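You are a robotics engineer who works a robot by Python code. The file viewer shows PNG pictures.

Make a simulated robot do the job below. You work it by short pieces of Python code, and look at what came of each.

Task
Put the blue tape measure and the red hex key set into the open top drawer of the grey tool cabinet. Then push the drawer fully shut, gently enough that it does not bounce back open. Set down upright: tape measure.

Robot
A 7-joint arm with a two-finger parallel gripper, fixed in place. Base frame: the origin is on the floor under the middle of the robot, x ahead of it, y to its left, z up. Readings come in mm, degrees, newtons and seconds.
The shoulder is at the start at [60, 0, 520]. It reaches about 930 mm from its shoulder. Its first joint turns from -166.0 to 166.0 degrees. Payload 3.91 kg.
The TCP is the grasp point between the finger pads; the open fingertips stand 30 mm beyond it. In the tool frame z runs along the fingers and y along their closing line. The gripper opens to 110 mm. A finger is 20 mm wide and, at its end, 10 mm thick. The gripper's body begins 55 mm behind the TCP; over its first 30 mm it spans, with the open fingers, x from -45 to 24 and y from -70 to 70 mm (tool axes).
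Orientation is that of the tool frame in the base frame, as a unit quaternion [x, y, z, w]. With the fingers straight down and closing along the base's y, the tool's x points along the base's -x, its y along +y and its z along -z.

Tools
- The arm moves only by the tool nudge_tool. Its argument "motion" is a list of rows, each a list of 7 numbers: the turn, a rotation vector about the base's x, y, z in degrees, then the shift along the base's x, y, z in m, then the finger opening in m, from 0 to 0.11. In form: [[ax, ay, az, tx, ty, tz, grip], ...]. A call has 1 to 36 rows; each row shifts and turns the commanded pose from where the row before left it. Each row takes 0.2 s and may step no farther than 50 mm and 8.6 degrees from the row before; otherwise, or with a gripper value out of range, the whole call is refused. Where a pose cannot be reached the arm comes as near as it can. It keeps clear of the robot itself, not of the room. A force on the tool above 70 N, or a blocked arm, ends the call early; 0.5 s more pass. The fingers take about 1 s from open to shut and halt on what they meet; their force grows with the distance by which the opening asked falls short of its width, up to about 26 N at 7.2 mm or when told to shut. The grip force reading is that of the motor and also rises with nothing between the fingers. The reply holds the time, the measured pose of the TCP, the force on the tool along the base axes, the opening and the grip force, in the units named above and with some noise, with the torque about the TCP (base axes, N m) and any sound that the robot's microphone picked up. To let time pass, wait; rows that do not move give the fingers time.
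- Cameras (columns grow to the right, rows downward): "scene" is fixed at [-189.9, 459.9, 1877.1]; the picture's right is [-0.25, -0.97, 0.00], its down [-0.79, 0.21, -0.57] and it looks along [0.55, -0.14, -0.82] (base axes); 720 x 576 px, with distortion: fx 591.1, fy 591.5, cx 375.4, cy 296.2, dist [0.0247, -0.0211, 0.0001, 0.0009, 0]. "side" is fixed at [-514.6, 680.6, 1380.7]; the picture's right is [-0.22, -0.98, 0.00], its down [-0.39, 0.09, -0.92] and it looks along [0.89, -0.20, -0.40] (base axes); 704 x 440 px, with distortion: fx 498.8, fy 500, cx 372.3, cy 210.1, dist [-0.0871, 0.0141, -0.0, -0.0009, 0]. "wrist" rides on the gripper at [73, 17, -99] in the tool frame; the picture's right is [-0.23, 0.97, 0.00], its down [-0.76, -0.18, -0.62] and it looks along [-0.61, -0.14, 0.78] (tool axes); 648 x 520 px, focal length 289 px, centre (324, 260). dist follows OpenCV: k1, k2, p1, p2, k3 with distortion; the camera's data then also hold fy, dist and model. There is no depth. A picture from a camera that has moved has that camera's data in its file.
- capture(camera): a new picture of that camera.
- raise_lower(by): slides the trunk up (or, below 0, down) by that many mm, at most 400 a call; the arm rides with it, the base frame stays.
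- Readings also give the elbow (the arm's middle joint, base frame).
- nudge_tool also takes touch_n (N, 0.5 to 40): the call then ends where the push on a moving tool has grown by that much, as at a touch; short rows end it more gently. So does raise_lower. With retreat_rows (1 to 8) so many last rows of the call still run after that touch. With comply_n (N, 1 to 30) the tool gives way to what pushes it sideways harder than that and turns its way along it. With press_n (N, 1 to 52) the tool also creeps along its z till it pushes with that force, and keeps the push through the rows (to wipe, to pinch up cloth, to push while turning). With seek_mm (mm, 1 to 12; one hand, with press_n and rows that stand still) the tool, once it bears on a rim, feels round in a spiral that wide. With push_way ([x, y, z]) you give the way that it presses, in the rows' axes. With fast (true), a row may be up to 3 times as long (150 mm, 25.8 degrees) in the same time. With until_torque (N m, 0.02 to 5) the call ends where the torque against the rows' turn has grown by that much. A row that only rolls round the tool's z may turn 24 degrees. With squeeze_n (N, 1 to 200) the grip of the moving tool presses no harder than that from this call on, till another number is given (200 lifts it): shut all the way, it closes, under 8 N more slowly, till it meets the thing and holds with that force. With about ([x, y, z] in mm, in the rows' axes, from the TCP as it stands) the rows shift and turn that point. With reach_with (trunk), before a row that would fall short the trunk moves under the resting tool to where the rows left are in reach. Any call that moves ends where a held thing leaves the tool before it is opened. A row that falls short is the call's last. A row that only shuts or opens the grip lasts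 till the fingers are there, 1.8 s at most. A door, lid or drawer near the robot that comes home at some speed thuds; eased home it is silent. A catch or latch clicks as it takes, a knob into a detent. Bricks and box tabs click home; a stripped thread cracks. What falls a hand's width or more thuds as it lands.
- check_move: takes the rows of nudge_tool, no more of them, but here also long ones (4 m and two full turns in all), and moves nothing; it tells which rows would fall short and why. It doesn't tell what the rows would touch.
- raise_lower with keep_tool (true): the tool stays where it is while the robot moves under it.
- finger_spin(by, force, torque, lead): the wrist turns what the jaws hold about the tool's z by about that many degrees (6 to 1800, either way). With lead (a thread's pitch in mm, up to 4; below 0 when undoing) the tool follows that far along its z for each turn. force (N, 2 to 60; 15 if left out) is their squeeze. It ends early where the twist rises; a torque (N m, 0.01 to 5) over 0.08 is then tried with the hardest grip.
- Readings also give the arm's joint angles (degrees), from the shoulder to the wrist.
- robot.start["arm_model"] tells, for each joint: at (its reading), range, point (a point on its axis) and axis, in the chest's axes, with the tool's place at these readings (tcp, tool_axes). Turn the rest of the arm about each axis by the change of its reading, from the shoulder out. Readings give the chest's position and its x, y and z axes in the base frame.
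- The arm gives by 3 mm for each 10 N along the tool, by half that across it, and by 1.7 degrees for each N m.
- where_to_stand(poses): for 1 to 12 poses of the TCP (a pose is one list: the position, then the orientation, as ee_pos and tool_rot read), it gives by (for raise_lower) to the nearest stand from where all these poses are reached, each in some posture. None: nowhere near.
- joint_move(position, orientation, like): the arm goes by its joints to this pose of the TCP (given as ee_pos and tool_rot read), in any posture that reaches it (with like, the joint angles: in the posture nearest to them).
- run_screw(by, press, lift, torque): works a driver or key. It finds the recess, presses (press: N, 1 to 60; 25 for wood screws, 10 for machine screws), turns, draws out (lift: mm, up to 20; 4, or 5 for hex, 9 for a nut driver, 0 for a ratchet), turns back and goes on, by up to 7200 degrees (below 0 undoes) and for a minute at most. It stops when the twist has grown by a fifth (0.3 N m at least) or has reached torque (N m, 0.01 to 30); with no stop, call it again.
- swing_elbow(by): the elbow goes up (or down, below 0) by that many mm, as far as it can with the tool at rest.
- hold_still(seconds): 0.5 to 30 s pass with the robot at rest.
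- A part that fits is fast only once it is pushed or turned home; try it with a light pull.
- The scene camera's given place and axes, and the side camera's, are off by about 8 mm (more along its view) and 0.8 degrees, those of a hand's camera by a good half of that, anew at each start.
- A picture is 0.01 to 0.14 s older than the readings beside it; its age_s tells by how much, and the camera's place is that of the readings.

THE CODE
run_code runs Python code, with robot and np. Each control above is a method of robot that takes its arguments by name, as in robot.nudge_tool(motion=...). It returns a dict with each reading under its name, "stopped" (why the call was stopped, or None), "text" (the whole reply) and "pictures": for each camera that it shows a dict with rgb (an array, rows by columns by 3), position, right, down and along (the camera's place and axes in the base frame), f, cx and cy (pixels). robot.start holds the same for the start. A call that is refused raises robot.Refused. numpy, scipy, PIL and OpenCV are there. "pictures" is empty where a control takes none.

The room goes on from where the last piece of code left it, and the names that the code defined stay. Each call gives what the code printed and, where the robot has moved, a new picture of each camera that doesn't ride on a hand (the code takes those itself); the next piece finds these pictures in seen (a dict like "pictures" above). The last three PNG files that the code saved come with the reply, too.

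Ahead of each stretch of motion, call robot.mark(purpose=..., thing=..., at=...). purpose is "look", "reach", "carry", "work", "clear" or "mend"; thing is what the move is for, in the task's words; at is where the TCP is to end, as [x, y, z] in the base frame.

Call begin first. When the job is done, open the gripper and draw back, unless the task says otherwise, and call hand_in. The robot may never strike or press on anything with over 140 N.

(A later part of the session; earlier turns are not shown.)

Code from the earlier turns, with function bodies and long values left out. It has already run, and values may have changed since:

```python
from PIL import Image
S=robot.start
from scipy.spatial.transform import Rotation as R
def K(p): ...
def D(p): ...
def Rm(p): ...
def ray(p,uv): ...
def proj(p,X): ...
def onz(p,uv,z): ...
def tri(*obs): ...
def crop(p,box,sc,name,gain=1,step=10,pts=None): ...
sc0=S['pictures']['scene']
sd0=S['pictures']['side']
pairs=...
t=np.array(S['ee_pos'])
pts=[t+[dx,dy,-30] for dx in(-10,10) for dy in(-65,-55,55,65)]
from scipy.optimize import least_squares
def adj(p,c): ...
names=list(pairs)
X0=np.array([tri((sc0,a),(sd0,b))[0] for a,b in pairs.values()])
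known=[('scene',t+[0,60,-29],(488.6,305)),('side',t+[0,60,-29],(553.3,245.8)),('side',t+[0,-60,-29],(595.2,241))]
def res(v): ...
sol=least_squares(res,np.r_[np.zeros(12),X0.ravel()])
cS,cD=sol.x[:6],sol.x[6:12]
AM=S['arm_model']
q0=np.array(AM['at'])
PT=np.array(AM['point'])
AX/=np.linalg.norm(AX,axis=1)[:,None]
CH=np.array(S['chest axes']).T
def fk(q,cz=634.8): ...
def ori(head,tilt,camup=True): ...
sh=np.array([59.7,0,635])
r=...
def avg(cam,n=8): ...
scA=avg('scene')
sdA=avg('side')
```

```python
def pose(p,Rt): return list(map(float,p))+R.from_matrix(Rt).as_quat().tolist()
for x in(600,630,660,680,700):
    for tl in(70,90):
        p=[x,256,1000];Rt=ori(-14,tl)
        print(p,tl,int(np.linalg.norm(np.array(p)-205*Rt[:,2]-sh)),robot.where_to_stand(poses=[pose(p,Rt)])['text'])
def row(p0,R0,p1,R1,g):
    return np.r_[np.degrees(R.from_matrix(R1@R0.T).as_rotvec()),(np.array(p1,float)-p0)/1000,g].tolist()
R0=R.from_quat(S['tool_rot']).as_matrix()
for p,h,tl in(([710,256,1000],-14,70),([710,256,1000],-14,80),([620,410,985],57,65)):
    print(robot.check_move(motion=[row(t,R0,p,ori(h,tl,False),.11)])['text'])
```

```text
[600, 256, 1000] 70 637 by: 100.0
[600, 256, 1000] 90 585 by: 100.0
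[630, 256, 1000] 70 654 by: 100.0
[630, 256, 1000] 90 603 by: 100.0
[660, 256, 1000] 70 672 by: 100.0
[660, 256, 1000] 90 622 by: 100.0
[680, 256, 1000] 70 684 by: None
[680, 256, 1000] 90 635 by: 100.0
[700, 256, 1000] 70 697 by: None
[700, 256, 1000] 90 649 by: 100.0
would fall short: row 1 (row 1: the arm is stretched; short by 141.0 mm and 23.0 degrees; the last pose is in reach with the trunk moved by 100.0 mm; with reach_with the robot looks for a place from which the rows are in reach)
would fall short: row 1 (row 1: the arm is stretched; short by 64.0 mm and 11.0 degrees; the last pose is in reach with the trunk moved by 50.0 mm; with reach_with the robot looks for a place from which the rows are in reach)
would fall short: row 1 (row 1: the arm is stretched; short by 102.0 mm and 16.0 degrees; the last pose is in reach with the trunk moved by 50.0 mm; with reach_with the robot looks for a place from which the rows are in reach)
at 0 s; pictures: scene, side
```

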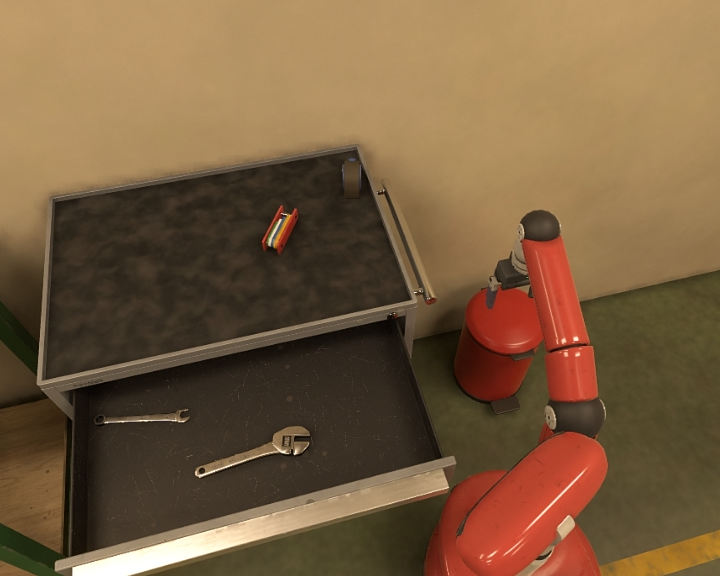

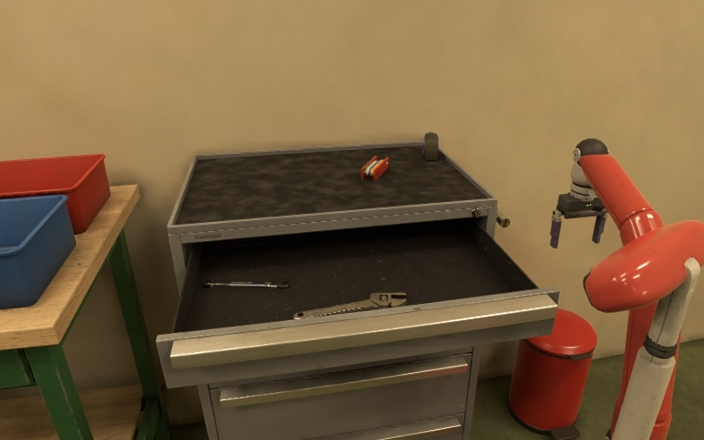

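```python
A=adj(scA,cS);B=adj(sdA,cD)
tc,Rt,P,AXs=fk(q0,519.8)
pts=[P[1],P[2],P[3],P[4],P[5],P[6],tc]+[P[5]-AXs[4]*s for s in(50,100,150,200,300,345)]+[P[1]+AXs[2]*s for s in(200,300,374)]
crop(A,(470,195,630,460),4,'a.png',1.3,pts=pts)
crop(B,(540,125,704,330),6,'b.png',1.3,pts=pts)
for p in P[3:6]: print(((p-A['position'])@A['along'])/A['f'],((p-B['position'])@B['along'])/B['f'])
crop(sdA,(355,148,397,186),22,'c.png',1.6,step=5)
```

```text
1.8028846777681333 1.8184636056823869
1.7918659950139222 1.9282122490396698
1.898981434433717 2.2708160405082483
at 0 s; pictures: a.png, b.png, c.png
```

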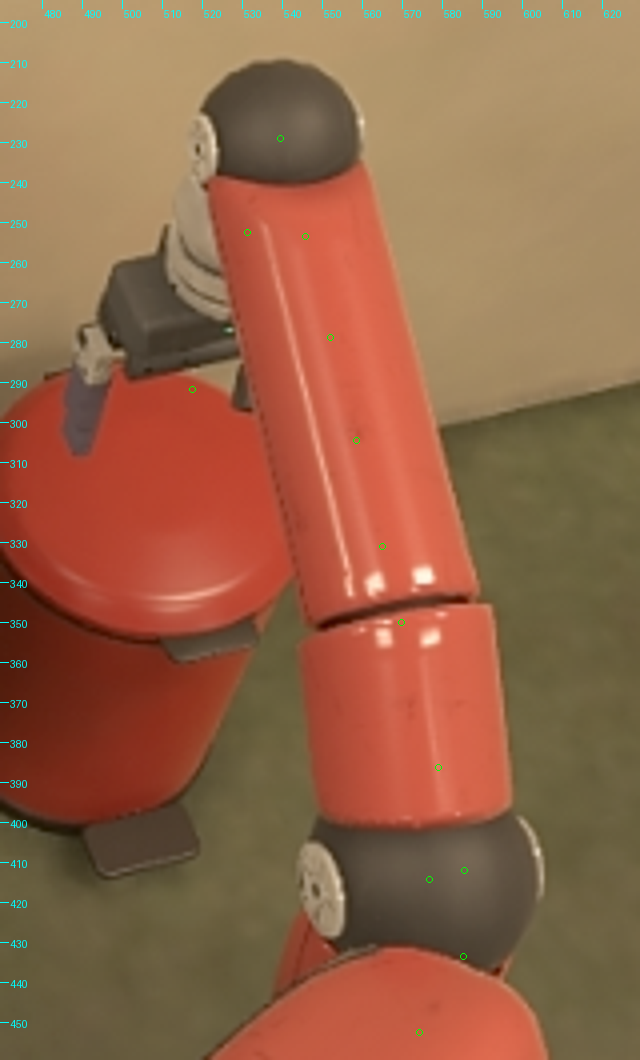

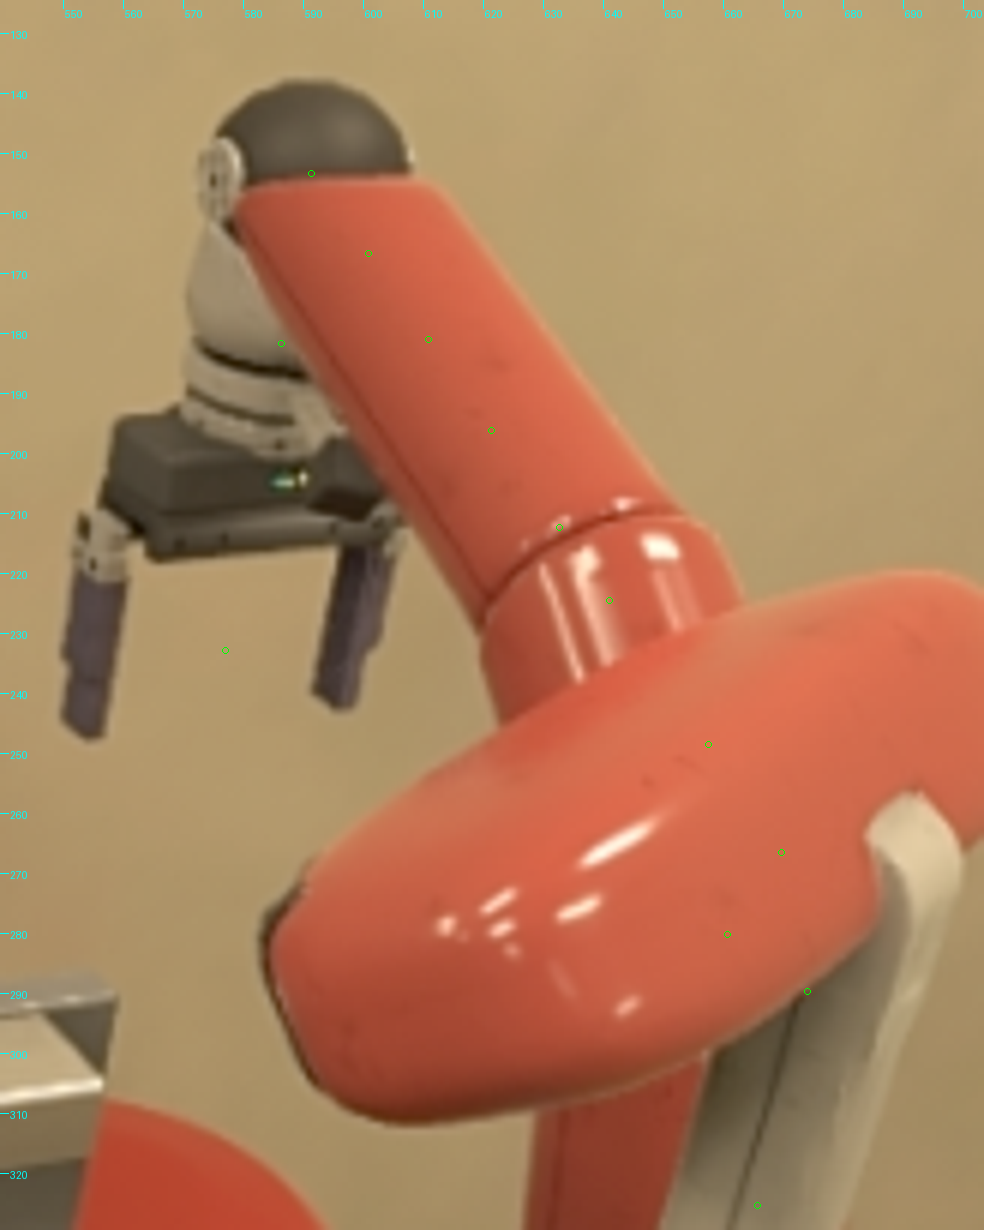

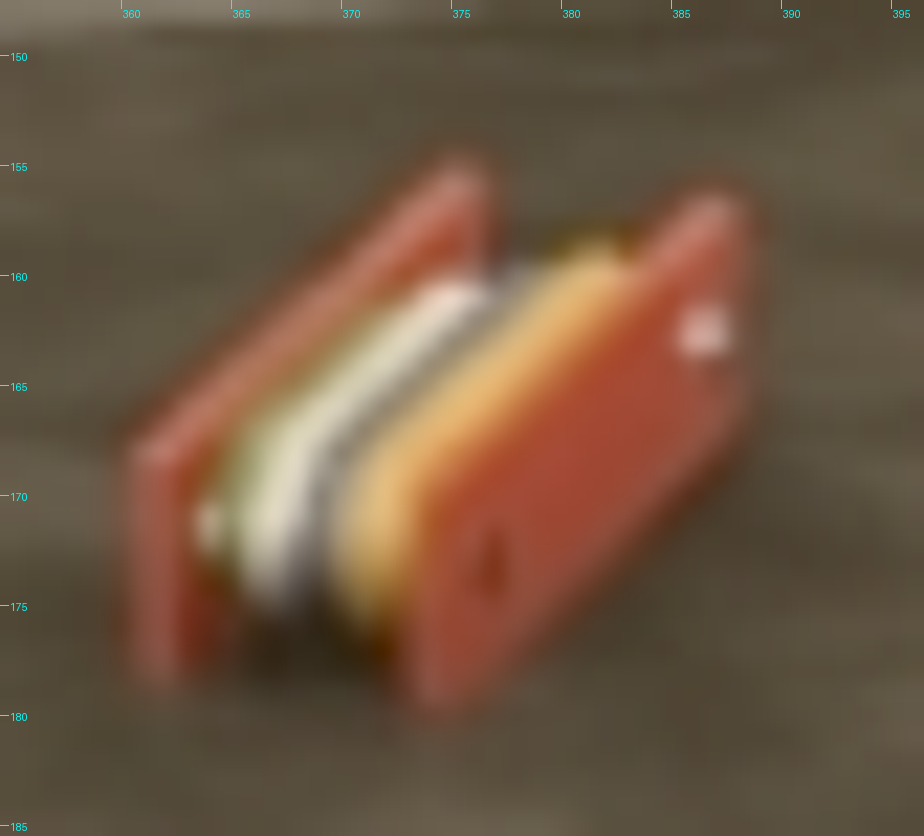

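```python
print('head L',tri((A,(492,542)),(B,(612,285))),'head R',tri((A,(575,462)),(B,(685,245))))
# drawer side wall lines: intersect the planes of both cameras
def line2(pa,a1,a2,pb,b1,b2,xs):
    out=[]
    oa,d1=ray(pa,a1);_,d2=ray(pa,a2);na=np.cross(d1,d2)
    ob,d1=ray(pb,b1);_,d2=ray(pb,b2);nb=np.cross(d1,d2)
    for x in xs: out.append(np.linalg.solve([na,nb,[1,0,0]],[na@oa,nb@ob,x]).round(1))
    return out
print('wall top',line2(A,(396,321),(442,456),B,(476,222),(538,287.5),[120,380]))
print('wall foot',line2(A,(396,345),(434,457),B,(470,242),(511,288),[200,380]))
for uv in((310,430),(310,448),(295,426),(295,456),(273,440),(195,472),(189,412),(189,420)): print(uv,onz(A,uv,862).round())
def ik(p,Rt,qs,j3=None,cz=634.8):
    def f(q):
        tc,Rq,_,_=fk(q,cz)
        r=[tc-p,np.degrees(R.from_matrix(Rq@Rt.T).as_rotvec())*3]
        r.append([(q[2]-j3)*1.] if j3 is not None else (q-qs)*.002)
        return np.concatenate(r)
    s=least_squares(f,np.array(qs,float)); return s.x,np.linalg.norm(s.fun[:6])
ZM=957;ZF=853
BOX={'top':([392,212,930],[852,884,ZM]),'body':([392,212,0],[852,884,ZF]),'sideR':([392,212,0],[852,232,ZM]),'rimF':([391,212,950],[401,884,967]),'rimR':([391,212,950],[852,221,967]),
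 'front':([94,235,835],[110,861,929]),'handle':([59,260,905],[94,836,927]),'wallR':([110,253,845],[392,258,923]),'floor':([110,255,845],[392,840,ZF]),'bar':([438,147,872],[810,171,896]),
 'wrench':([190,462,ZF],[258,665,869]),'lock':([378,245,932],[392,265,952])}
def dbox(X,b):
    lo,hi=np.array(b[0]),np.array(b[1]);d=np.maximum(lo-X,X-hi)
    return np.linalg.norm(np.maximum(d,0),axis=1)+np.minimum(d.max(1),0)
def seg(a,b,r,n=16): return np.c_[np.linspace(a,b,n),np.full(n,r)]
def boxpts(lo,hi,n=(4,6,3)):
    g=np.array(np.meshgrid(*[np.linspace(l,h,k) for l,h,k in zip(lo,hi,n)])).reshape(3,-1).T; return np.c_[g,np.zeros(len(g))]
def parts(q,w,cz=634.8):
    tc,Rt,P,Ax=fk(q,cz)
    T=lambda a:np.c_[a[:,:3]@Rt.T+tc,a[:,3]]
    return {'upper':np.r_[seg(P[1],P[3],52),seg(P[1],P[1]+Ax[2]*300,48)],'elb':seg(P[3],P[4],45),'fore':seg(P[4],P[5],39,30),'wr':seg(P[5],tc-100*Rt[:,2],38),
     'body':T(boxpts([-45,-62,-100],[26,62,-55])),'cam':T(np.array([[78,18,-106,24.]])),
     'fing':T(np.r_[boxpts([-10,w/2,-55],[10,w/2+15,30],(2,2,5)),boxpts([-10,-w/2-15,-55],[10,-w/2,30],(2,2,5))])}
def clear(q,w,cz=634.8):
    o={}
    for k,a in parts(q,w,cz).items():
        o[k]=min((round(float((dbox(a[:,:3],b)-a[:,3]).min())),n) for n,b in BOX.items())
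    return o
np.set_printoptions(suppress=True,linewidth=200)
for nm,p,h,tls in(('tape',[703,258,1000],-13,(68,72,76)),('hex',[622,412,983],57,(58,62,66))):
  for tl in tls:
    for j3 in(-60,-30,0,30):
        q,e=ik(np.array(p,float),ori(h,tl,False),[-30,20,0,45,0,50,0],j3)
        c=clear(q,70)
        print(nm,tl,j3,q.round(),round(e,1),fk(q)[2][3].round(),c['fore'],c['elb'],c['upper'],c['cam'])
```

```text
head L (array([ -49.4,  252.7, 1028.7]), [6.0, 6.0]) head R (array([  14.6,   89.8, 1037.1]), [3.4, 3.4])
wall top [array([120. , 249.8, 912.9]), array([380. , 247.8, 909.5])]
wall foot [array([200. , 253.1, 861. ]), array([380. , 252.2, 855.2])]
(310, 430) [239. 455. 862.]
(310, 448) [206. 461. 862.]
(295, 426) [254. 479. 862.]
(295, 456) [199. 490. 862.]
(273, 440) [238. 522. 862.]
(195, 472) [216. 662. 862.]
(189, 412) [332. 663. 862.]
(189, 420) [316. 664. 862.]
tape 68 -60 [-54.  39. -60.  39.   1.  54.  35.] 0.0 [234. 186. 912.] (9, 'rimF') (4, 'wallR') (15, 'wallR') (-14, 'top')
tape 68 -30 [-45.  34. -30.  39. -27.  56.  45.] 0.0 [240. 155. 927.] (17, 'rimF') (35, 'rimF') (46, 'wallR') (-14, 'top')
tape 68 0 [-33.  32.  -0.  39. -50.  61.  52.] 0.0 [254. 128. 931.] (16, 'rimF') (32, 'rimF') (74, 'wallR') (-14, 'top')
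tape 68 30 [-21.  34.  30.  39. -72.  67.  56.] 0.0 [273. 104. 927.] (15, 'rimF') (31, 'rimF') (97, 'wallR') (-14, 'top')
tape 72 -60 [-58.  38. -60.  46.  -6.  47.  40.] 0.0 [217. 190. 919.] (10, 'rimF') (4, 'wallR') (11, 'wallR') (-22, 'top')
tape 72 -30 [-47.  32. -30.  46. -34.  51.  51.] 0.0 [226. 153. 936.] (18, 'rimF') (42, 'wallR') (49, 'wallR') (-22, 'top')
tape 72 0 [-34.  30.  -0.  46. -56.  56.  58.] 0.0 [242. 122. 941.] (17, 'rimF') (41, 'rimF') (81, 'wallR') (-22, 'top')
tape 72 30 [-20.  32.  30.  46. -76.  63.  62.] 0.0 [265.  94. 936.] (16, 'rimF') (39, 'rimF') (107, 'wallR') (-22, 'top')
tape 76 -60 [-61.  36. -60.  51. -13.  42.  45.] 0.0 [204. 192. 925.] (7, 'rimF') (4, 'wallR') (9, 'wallR') (-31, 'top')
tape 76 -30 [-49.  30. -30.  51. -42.  46.  58.] 0.0 [215. 151. 943.] (15, 'rimF') (44, 'wallR') (52, 'wallR') (-31, 'top')
tape 76 0 [-34.  28.  -0.  51. -63.  53.  64.] 0.0 [233. 117. 948.] (15, 'rimF') (46, 'rimF') (86, 'wallR') (-31, 'top')
tape 76 30 [-19.  30.  30.  51. -81.  61.  67.] 0.0 [258.  88. 943.] (13, 'rimF') (44, 'rimF') (115, 'wallR') (-31, 'top')
hex 58 -60 [-50.  38. -60.  38.  74.  70. -41.] 0.0 [243. 170. 917.] (13, 'rimF') (23, 'wallR') (31, 'wallR') (-8, 'top')
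hex 58 -30 [-41.  33. -30.  38.  50.  63. -37.] 0.0 [246. 140. 930.] (23, 'rimF') (36, 'rimF') (61, 'wallR') (-8, 'top')
hex 58 0 [-30.  31.  -0.  38.  27.  59. -30.] 0.0 [258. 113. 935.] (30, 'rimF') (43, 'rimF') (89, 'wallR') (-8, 'top')
hex 58 30 [-18.  33.  30.  38.   3.  57. -22.] 0.0 [275.  89. 931.] (35, 'rimF') (49, 'rimF') (112, 'wallR') (-8, 'top')
hex 62 -60 [-54.  36. -60.  46.  76.  65. -46.] 0.0 [224. 172. 927.] (18, 'rimF') (27, 'wallR') (29, 'wallR') (-17, 'top')
hex 62 -30 [-43.  30. -30.  46.  53.  57. -42.] 0.0 [229. 135. 943.] (27, 'rimF') (49, 'rimF') (68, 'wallR') (-17, 'top')
hex 62 0 [-29.  28.  -0.  46.  32.  52. -35.] 0.0 [243. 103. 947.] (34, 'rimF') (56, 'rimF') (100, 'wallR') (-17, 'top')
hex 62 30 [-15.  30.  30.  46.   8.  49. -25.] 0.0 [263.  75. 943.] (39, 'rimR') (63, 'rimF') (127, 'wallR') (-17, 'top')
hex 66 -60 [-57.  34. -60.  52.  79.  60. -52.] 0.0 [209. 171. 935.] (18, 'rimF') (31, 'wallR') (31, 'wallR') (-26, 'top')
hex 66 -30 [-45.  28. -30.  52.  57.  51. -47.] 0.0 [217. 129. 952.] (27, 'rimF') (59, 'rimF') (75, 'wallR') (-26, 'top')
hex 66 0 [-29.  26.  -0.  52.  37.  45. -40.] 0.0 [232.  95. 956.] (34, 'rimF') (66, 'rimF') (109, 'wallR') (-26, 'top')
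hex 66 30 [-13.  28.  30.  52.  14.  42. -30.] 0.0 [253.  65. 952.] (38, 'rimR') (73, 'rimF') (139, 'wallR') (-26, 'top')
at 0 s; pictures: none, as the robot has not moved
```

```python
BOX['wallR']=([110,247,845],[392,253,914])
Rg=ori(-13,70)
pg=np.array([709,256,1001.])
ppre=pg-95*Rg[:,2]+[0,0,8]
qpre,e=ik(ppre,Rg,[-34,25,0,55,-56,56,-122],0)
print(ppre.round(),qpre.round(1),e,clear(qpre,110))
def jpath(qa,qb,w,n=11):
    for s in np.linspace(0,1,n):
        q=qa+(qb-qa)*s;c=clear(q,w);k=min(c,key=lambda k:c[k][0]);f=fk(q)
        print(round(s,2),f[0].round(),f[1][:,2].round(2),k,c[k])
jpath(q0,qpre,110)
for p,h in(([330,470,897],50),([330,470,897],40),([325,450,897],50)):
    for j3 in(-20,0,20):
        q,e=ik(np.array(p,float),ori(h,70),[-60,5,0,100,-50,30,-130],j3);print(p,h,q.round(),round(e,1),clear(q,66))
for p,h in(([220,408,880],85),):
    for j3 in(-20,0,20):
        q,e=ik(np.array(p,float),ori(h,60),[-60,5,0,100,-130,-30,-50],j3);print(p,h,q.round(),round(e,1),clear(q,110))
```

```text
[ 622.  276. 1041.] [ -40.4   22.     0.    49.8  -56.5   64.8 -122.5] 3.315990943562146e-10 {'upper': (91, 'wallR'), 'elb': (91, 'wallR'), 'fore': (77, 'rimF'), 'wr': (81, 'top'), 'body': (52, 'rimR'), 'cam': (168, 'rimR'), 'fing': (55, 'rimR')}
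0.0 [445. -46. 947.] [ 0.  0. -1.] fing (125, 'bar')
0.1 [473. -36. 946.] [ 0.07 -0.09 -0.99] fing (116, 'bar')
0.2 [501. -21. 947.] [ 0.16 -0.17 -0.97] fing (109, 'bar')
0.3 [528.  -3. 951.] [ 0.25 -0.25 -0.94] fing (101, 'bar')
0.4 [554.  21. 958.] [ 0.35 -0.3  -0.89] body (90, 'bar')
0.5 [577.  51. 967.] [ 0.45 -0.34 -0.82] body (79, 'bar')
0.6 [597.  86. 978.] [ 0.56 -0.36 -0.75] body (70, 'rimR')
0.7 [613. 126. 992.] [ 0.66 -0.36 -0.66] body (46, 'rimR')
0.8 [ 623.  171. 1007.] [ 0.76 -0.33 -0.56] body (32, 'rimR')
0.9 [ 626.  222. 1024.] [ 0.85 -0.28 -0.45] body (33, 'rimR')
1.0 [ 622.  276. 1041.] [ 0.92 -0.21 -0.34] body (52, 'rimR')
[330, 470, 897] 50 [ -87.   -5.  -20.  108.  -68.   18. -108.] 0.0 {'upper': (181, 'front'), 'elb': (110, 'front'), 'fore': (30, 'wallR'), 'wr': (40, 'floor'), 'body': (6, 'wrench'), 'cam': (78, 'rimF'), 'fing': (24, 'floor')}
[330, 470, 897] 50 [ -66.   -4.   -0.  108.  -65.   16. -111.] 0.0 {'upper': (178, 'front'), 'elb': (107, 'front'), 'fore': (30, 'wallR'), 'wr': (40, 'floor'), 'body': (6, 'wrench'), 'cam': (78, 'rimF'), 'fing': (24, 'floor')}
[330, 470, 897] 50 [ -44.   -5.   20.  108.  -60.   15. -114.] 0.0 {'upper': (176, 'front'), 'elb': (105, 'front'), 'fore': (30, 'wallR'), 'wr': (40, 'floor'), 'body': (6, 'wrench'), 'cam': (78, 'rimF'), 'fing': (24, 'floor')}
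[330, 470, 897] 40 [-91.  -3. -20. 106. -74.  31. -97.] 0.0 {'upper': (169, 'front'), 'elb': (96, 'front'), 'fore': (35, 'front'), 'wr': (40, 'floor'), 'body': (5, 'wrench'), 'cam': (88, 'rimF'), 'fing': (24, 'floor')}
[330, 470, 897] 40 [-70.  -2.  -0. 106. -73.  30. -98.] 0.0 {'upper': (168, 'front'), 'elb': (95, 'front'), 'fore': (34, 'front'), 'wr': (40, 'floor'), 'body': (5, 'wrench'), 'cam': (88, 'rimF'), 'fing': (24, 'floor')}
[330, 470, 897] 40 [-50.  -3.  20. 106. -72.  29. -98.] 0.0 {'upper': (167, 'front'), 'elb': (94, 'front'), 'fore': (33, 'front'), 'wr': (40, 'floor'), 'body': (5, 'wrench'), 'cam': (88, 'rimF'), 'fing': (24, 'floor')}
[325, 450, 897] 50 [ -87.   -8.  -20.  111.  -70.   19. -108.] 0.0 {'upper': (194, 'front'), 'elb': (127, 'front'), 'fore': (25, 'wallR'), 'wr': (35, 'wallR'), 'body': (21, 'floor'), 'cam': (83, 'rimF'), 'fing': (24, 'floor')}
[325, 450, 897] 50 [ -65.   -7.    0.  111.  -64.   16. -112.] 0.0 {'upper': (191, 'front'), 'elb': (123, 'front'), 'fore': (25, 'wallR'), 'wr': (35, 'wallR'), 'body': (21, 'floor'), 'cam': (83, 'rimF'), 'fing': (24, 'floor')}
[325, 450, 897] 50 [ -42.   -8.   20.  111.  -55.   13. -119.] 0.0 {'upper': (188, 'front'), 'elb': (118, 'front'), 'fore': (25, 'wallR'), 'wr': (35, 'wallR'), 'body': (21, 'floor'), 'cam': (83, 'rimF'), 'fing': (24, 'floor')}
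[220, 408, 880] 85 [ -85.  -19.  -20.  117. -150.  -27.  -43.] 0.0 {'upper': (225, 'front'), 'elb': (191, 'front'), 'fore': (31, 'wallR'), 'wr': (10, 'wallR'), 'body': (16, 'floor'), 'cam': (109, 'wallR'), 'fing': (3, 'floor')}
[220, 408, 880] 85 [ -58.  -17.    0.  117. -132.  -32.  -57.] 0.0 {'upper': (218, 'front'), 'elb': (176, 'front'), 'fore': (31, 'wallR'), 'wr': (10, 'wallR'), 'body': (16, 'floor'), 'cam': (109, 'wallR'), 'fing': (3, 'floor')}
[220, 408, 880] 85 [ -31.  -19.   20.  117. -120.  -40.  -66.] 0.0 {'upper': (210, 'front'), 'elb': (160, 'front'), 'fore': (31, 'wallR'), 'wr': (10, 'wallR'), 'body': (16, 'floor'), 'cam': (109, 'wallR'), 'fing': (3, 'floor')}
at 0 s; pictures: none, as the robot has not moved
```

```python
BOX['tape']=([680,228,ZM],[758,283,1030]);BOX['hex']=([578,382,ZM],[684,470,988])
ppre=pg-120*Rg[:,2]+[0,0,14]
qpre,e=ik(ppre,Rg,[-34,25,0,55,-56,56,-122],0)
print(ppre.round(),qpre.round(1))
mn=min(min(v[0] for v in clear(q0+(qpre-q0)*s,110).values()) for s in np.linspace(0,1,31));print(mn)
assert mn>30
robot.mark(purpose='reach',thing='blue tape measure',at=pg.tolist())
r=robot.raise_lower(by=115);print(r['text'])
assert r['ee_pos'][2]>935
r=robot.joint_move(position=ppre.tolist(),orientation=R.from_matrix(Rg).as_quat().tolist(),like=qpre.tolist());print(r['text'])
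w1=avg('wrist');Image.fromarray(w1['rgb']).resize((1296,1040),Image.BICUBIC).save('a.png')
r1=r
```

```text
[ 599.  281. 1056.] [ -42.7   20.5    0.    49.5  -57.1   67.6 -122.9]
13
Traceback (most recent call last):
  File "code11", line 7, in <module>
    assert mn>30
           ^^^^^
AssertionError
at 0 s; pictures: none, as the robot has not moved
```

```python
jpath(q0,qpre,110,21)
```

```text
0.0 [445. -46. 947.] [ 0.  0. -1.] fing (125, 'bar')
0.05 [459. -40. 947.] [ 0.03 -0.05 -1.  ] fing (119, 'bar')
0.1 [472. -34. 947.] [ 0.07 -0.09 -0.99] fing (115, 'bar')
0.15 [485. -27. 948.] [ 0.11 -0.14 -0.98] fing (111, 'bar')
0.2 [498. -18. 950.] [ 0.15 -0.18 -0.97] fing (107, 'bar')
0.25 [511.  -9. 952.] [ 0.2  -0.21 -0.96] fing (102, 'bar')
0.3 [523.   2. 955.] [ 0.25 -0.25 -0.94] fing (98, 'bar')
0.35 [535.  14. 958.] [ 0.3  -0.28 -0.91] fing (94, 'bar')
0.4 [547.  27. 963.] [ 0.35 -0.3  -0.89] fing (90, 'bar')
0.45 [558.  42. 968.] [ 0.4  -0.32 -0.86] fing (86, 'bar')
0.5 [568.  57. 973.] [ 0.45 -0.34 -0.82] fing (82, 'bar')
0.55 [577.  75. 979.] [ 0.51 -0.35 -0.79] body (75, 'rimR')
0.6 [585.  93. 986.] [ 0.56 -0.36 -0.75] body (67, 'rimR')
0.65 [593. 113. 993.] [ 0.61 -0.36 -0.71] body (58, 'rimR')
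0.7 [ 598.  133. 1001.] [ 0.66 -0.36 -0.66] body (48, 'rimR')
0.75 [ 603.  156. 1009.] [ 0.71 -0.34 -0.61] fing (35, 'tape')
0.8 [ 606.  179. 1018.] [ 0.76 -0.33 -0.56] fing (14, 'tape')
0.85 [ 607.  203. 1027.] [ 0.8  -0.31 -0.51] fing (15, 'tape')
0.9 [ 606.  228. 1037.] [ 0.85 -0.28 -0.45] fing (23, 'tape')
0.95 [ 604.  255. 1046.] [ 0.88 -0.25 -0.4 ] fing (37, 'tape')
1.0 [ 599.  281. 1056.] [ 0.92 -0.21 -0.34] body (59, 'hex')
at 0 s; pictures: none, as the robot has not moved
```

```python
ppre=pg-155*Rg[:,2]+[0,0,12]
qpre,e=ik(ppre,Rg,[-34,25,0,55,-56,56,-122],0)
print(ppre.round(),qpre.round(1),e)
mn=min(min(v[0] for v in clear(q0+(qpre-q0)*s,110).values()) for s in np.linspace(0,1,31));print(mn)
assert mn>30
robot.mark(purpose='reach',thing='blue tape measure',at=pg.tolist())
r=robot.raise_lower(by=115);print(r['text'])
assert r['ee_pos'][2]>935
r=robot.joint_move(position=ppre.tolist(),orientation=R.from_matrix(Rg).as_quat().tolist(),like=qpre.tolist());print(r['text'])
w1=avg('wrist');Image.fromarray(w1['rgb']).resize((1296,1040),Image.BICUBIC).save('a.png')
r1=r
```

```text
[ 567.  289. 1066.] [ -46.1   17.7   -0.    51.9  -58.8   70.5 -121.5] 3.834003173589711e-13
35
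time_s: 1.9
ee_pos: [445.8, -45.3, 944.6]
tool_rot: [0.0, 1.0, -0.001, 0.0]
force: [-0.2, 0.2, -0.3]
torque: [-0.02, -0.03, 0.01]
width: 110.0
gripper_force: 0.1
joint angles: [16.9, 5.6, 11.7, 65.7, -1.2, 108.9, -5.7]
elbow: [131.7, -12.6, 999.7]
trunk travel left (down, up): [-190.0, 0.0]
chest position: [1.8, 0.1, 634.7]
chest axes: [[1.0, 0.0, -0.0014], [0.0, 1.0, -0.0009], [0.0014, 0.0009, 1.0]]
time_s: 5.5
ee_pos: [566.4, 289.8, 1066.9]
tool_rot: [0.814, -0.095, 0.57, 0.065]
force: [-1.2, 0.4, -0.8]
torque: [-0.02, 0.03, 0.02]
width: 110.0
gripper_force: 0.0
joint angles: [-45.8, 17.2, 0.4, 52.2, -59.0, 70.7, -121.2]
elbow: [161.8, 104.9, 977.9]
trunk travel left (down, up): [-190.0, 0.0]
chest position: [0.4, 2.4, 634.2]
chest axes: [[1.0, 0.0, -0.0014], [0.0, 1.0, -0.0027], [0.0014, 0.0027, 1.0]]
at 6 s; pictures: scene, side, a.png
```

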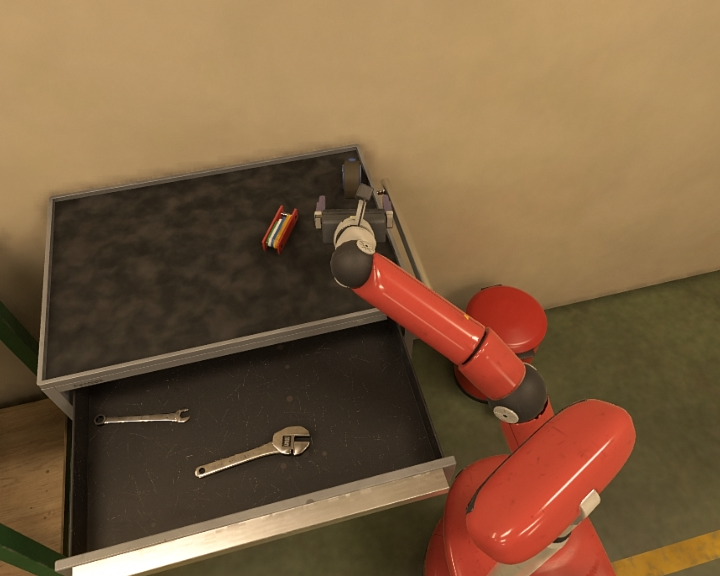

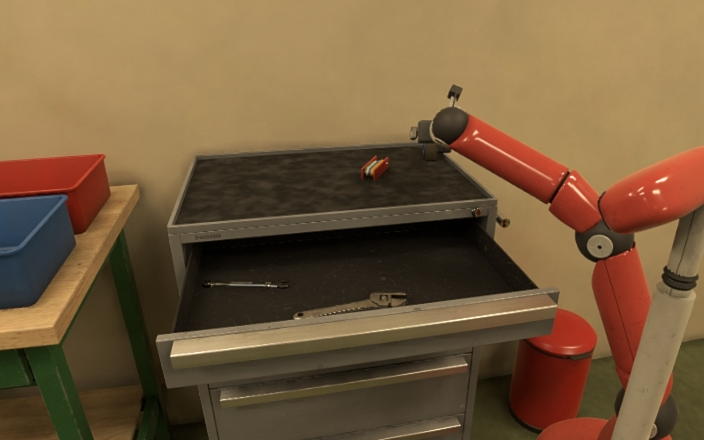

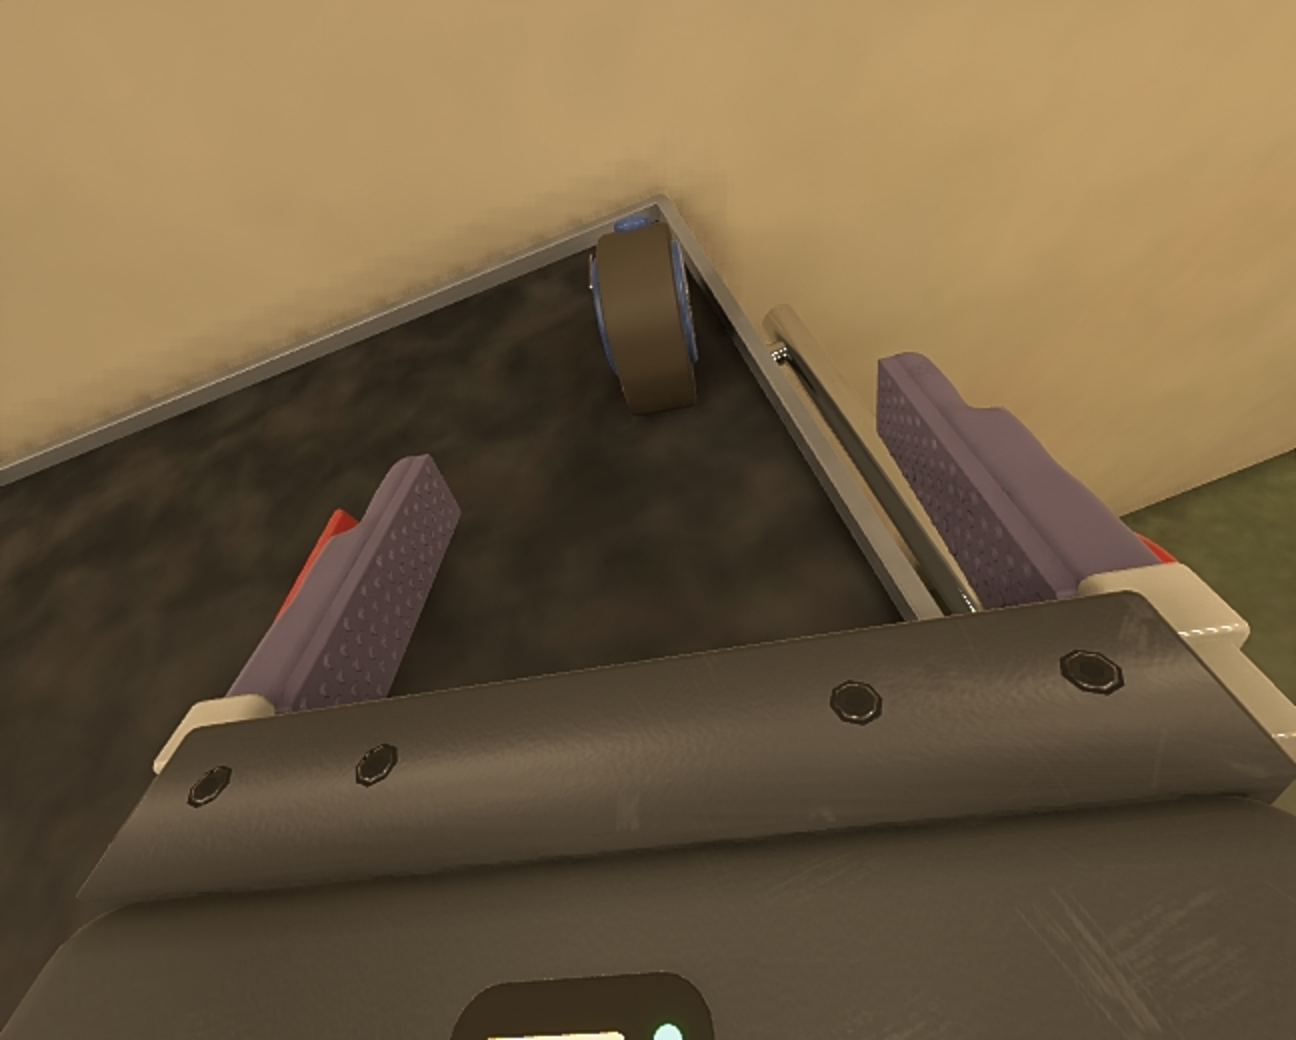

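```python
sc1=avg('scene');sd1=avg('side')
A1=adj(sc1,cS);B1=adj(sd1,cD)
def TR(r): return np.array(r['ee_pos']),R.from_quat(r['tool_rot']).as_matrix()
p1,R1=TR(r1)
pts=[p1-205*R1[:,2],np.array(r1['elbow']),w1['position']]+[p1+R1@[10,y,30] for y in(-55,55)]
crop(A1,(305,150,405,295),8,'a.png',1.3,pts=pts)
crop(B1,(400,78,490,170),10,'b.png',1.3,pts=pts)
crop(w1,(270,85,420,220),7,'c.png',1.4,pts=[[687.6,263.1,962.3],[739.1,248.6,1023.1],[847,208,967]])
print(proj(A1,pts).round(1),proj(B1,pts).round(1))
```

```text
[[352.2 263.9]
 [518.8 393.7]
 [362.4 193.2]
 [322.8 195. ]
 [380.3 193.9]] [[450.1 125.3]
 [606.8 237.3]
 [452.8  96.1]
 [413.7 130.7]
 [459.4 131.2]]
at 6 s; pictures: a.png, b.png, c.png
```

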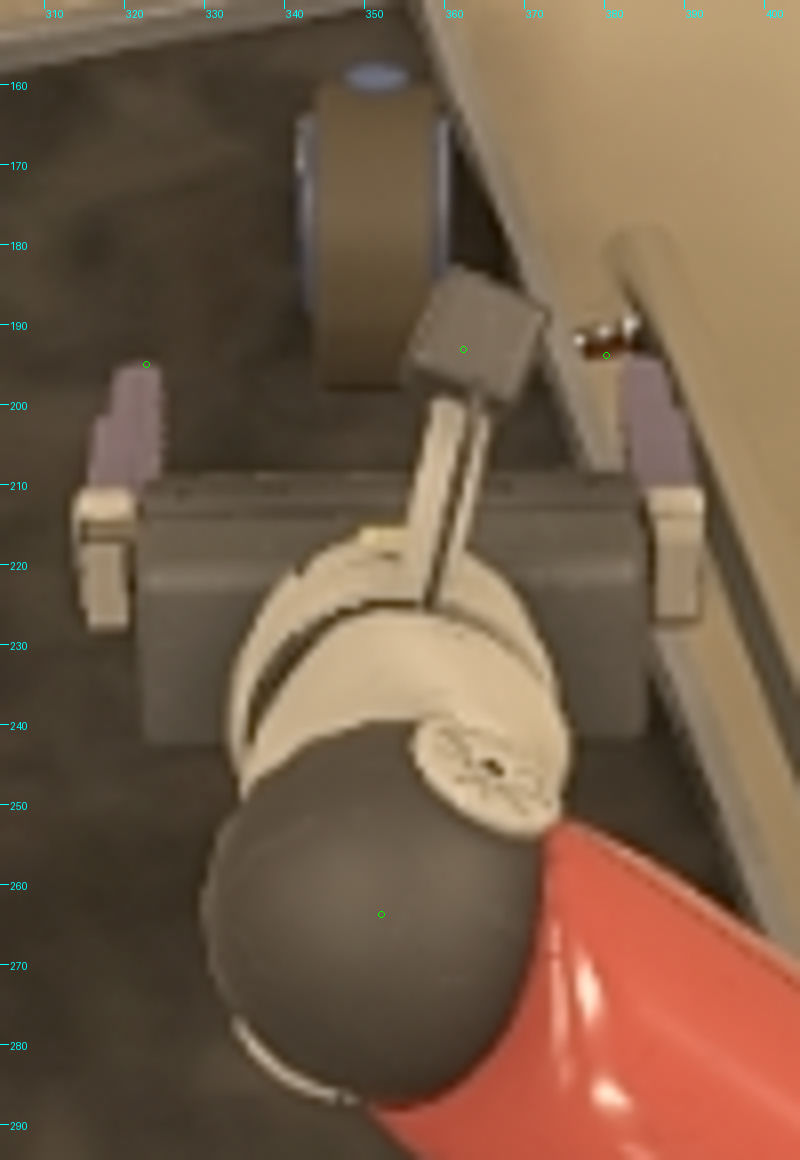

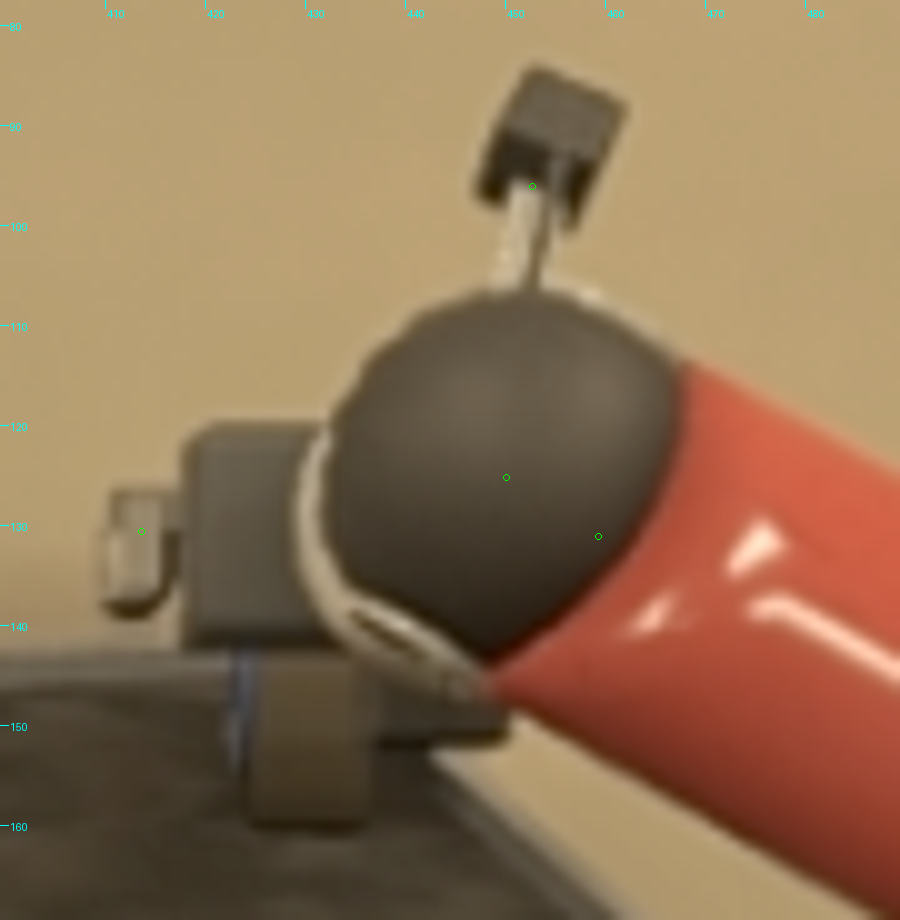

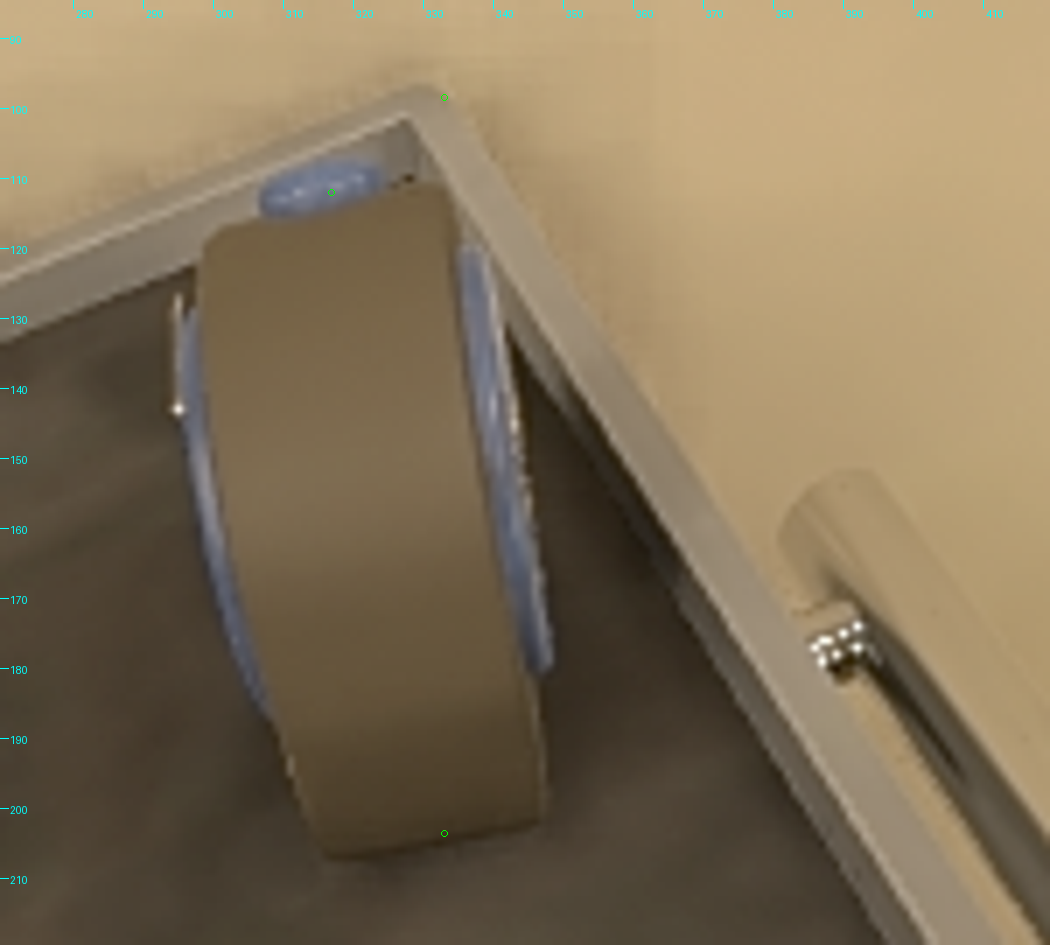

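```python
a=onz(w1,(314.3,207.3),962);b=onz(w1,(345.3,202.2),962);print(a,b,np.degrees(np.arctan2(*(a-b)[[1,0]]))-90,np.linalg.norm(a-b))
print('disc',tri((A1,(351.2,176.5)),(w1,(319.3,154.5)),(B1,(430.7,144.5))))
print('button',tri((A1,(351.6,159.2)),(w1,(313.7,111.5)),(B1,(430.5,132.6))))
print('bot',tri((A1,(351.5,198)),(w1,(329.8,204.8)),(B1,(430.5,160))))
print('top sil',tri((A1,(351.5,160)),(w1,(314,113.3)),(B1,(430.5,133))))
print('corner mat',tri((A1,(355.3,149.7)),(w1,(327.3,109.3))))
def rows(p0,R0,p1,R1,g0,g1=None,step=30,dstep=7,ease=(1,1)):
    g1=g0 if g1 is None else g1
    rv=np.degrees(R.from_matrix(R1@R0.T).as_rotvec());d=np.array(p1,float)-p0
    n=max(1,int(np.ceil(max(np.linalg.norm(d)/step,np.linalg.norm(rv)/dstep))))
    w=np.array([.5]*ease[0]+[1]*n+[.5]*ease[1]);w/=w.sum()
    return [np.r_[rv*k,d*k/1000,(g0+(g1-g0)*s)/1000].clip([-99]*6+[0],[99]*6+[.11]).tolist() for k,s in zip(w,np.cumsum(w))]
pg=np.array([709,259,1001.])
m=rows(p1,R1,pg,Rg,110,76)
print(robot.check_move(motion=m)['text'])
```

```text
[692.33258409 281.02594023 962.        ] [683.6253557  251.84015239 962.        ] -16.61183926569869 30.456953846236523
disc (array([715.2, 256.9, 997.6]), [0.9, 2.8, 2.1])
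button (array([ 739.6,  249.4, 1023.1]), [1.0, 1.9, 1.1])
bot (array([686.1, 264.5, 963.5]), [1.2, 2.0, 1.1])
top sil (array([ 738. ,  249.9, 1022.5]), [0.8, 1.8, 1.1])
corner mat (array([826. , 220.9, 969.3]), [1.1, 1.1])
every row is in reach
at 6 s; pictures: scene, side
```

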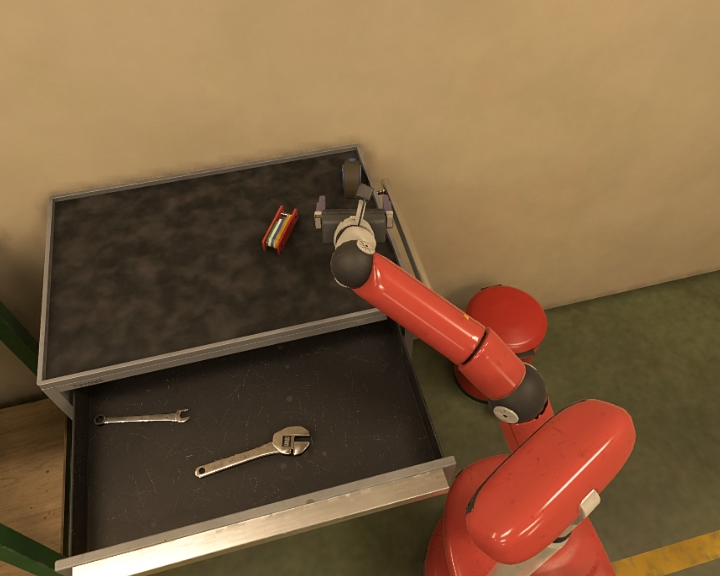

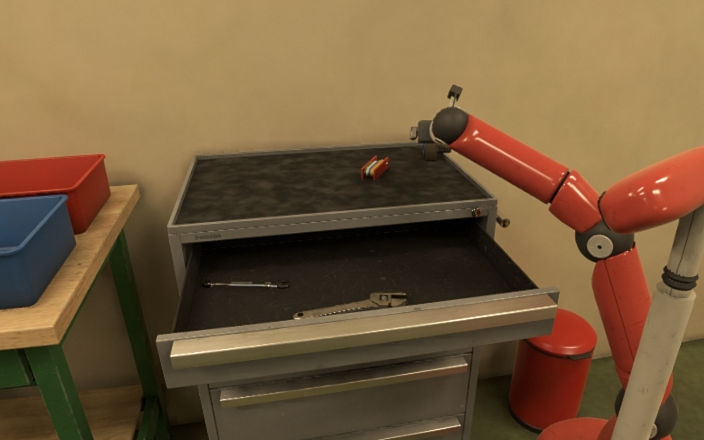

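```python
Rg=ori(-14.5,70);pg=np.array([708,259,1002.5])
pm=pg-62*Rg[:,2]
robot.mark(purpose='reach',thing='blue tape measure',at=pg.tolist())
r=robot.nudge_tool(motion=rows(p1,R1,pm,Rg,110,76));print(r['text'])
r2=r;p2,R2=TR(r)
print(clear(np.array(r['joint angles']),76))
w2=avg('wrist');crop(w2,(200,80,460,340),4,'a.png',1.4,pts=[[715.2,256.9,997.6],[686.1,264.5,963.5],[739.6,249.4,1023.1]])
```

```text
time_s: 7.1
ee_pos: [654.3, 272.7, 1022.4]
tool_rot: [0.814, -0.102, 0.567, 0.074]
force: [-0.1, 0.0, -0.4]
torque: [-0.01, 0.02, -0.04]
width: 76.2
gripper_force: 0.1
joint angles: [-38.5, 25.6, -0.7, 47.0, -56.0, 63.7, -122.5]
elbow: [214.4, 123.6, 956.8]
joints allow a turn about the tool's z of: [300.0, -50.0]
trunk travel left (down, up): [-190.0, 0.0]
chest position: [0.9, 2.6, 634.2]
chest axes: [[1.0, 0.0, -0.0023], [0.0, 1.0, -0.003], [0.0023, 0.003, 1.0]]
{'upper': (80, 'wallR'), 'elb': (78, 'rimF'), 'fore': (54, 'rimF'), 'wr': (65, 'top'), 'body': (36, 'rimR'), 'cam': (124, 'tape'), 'fing': (9, 'tape')}
at 7 s; pictures: scene, side, a.png
```

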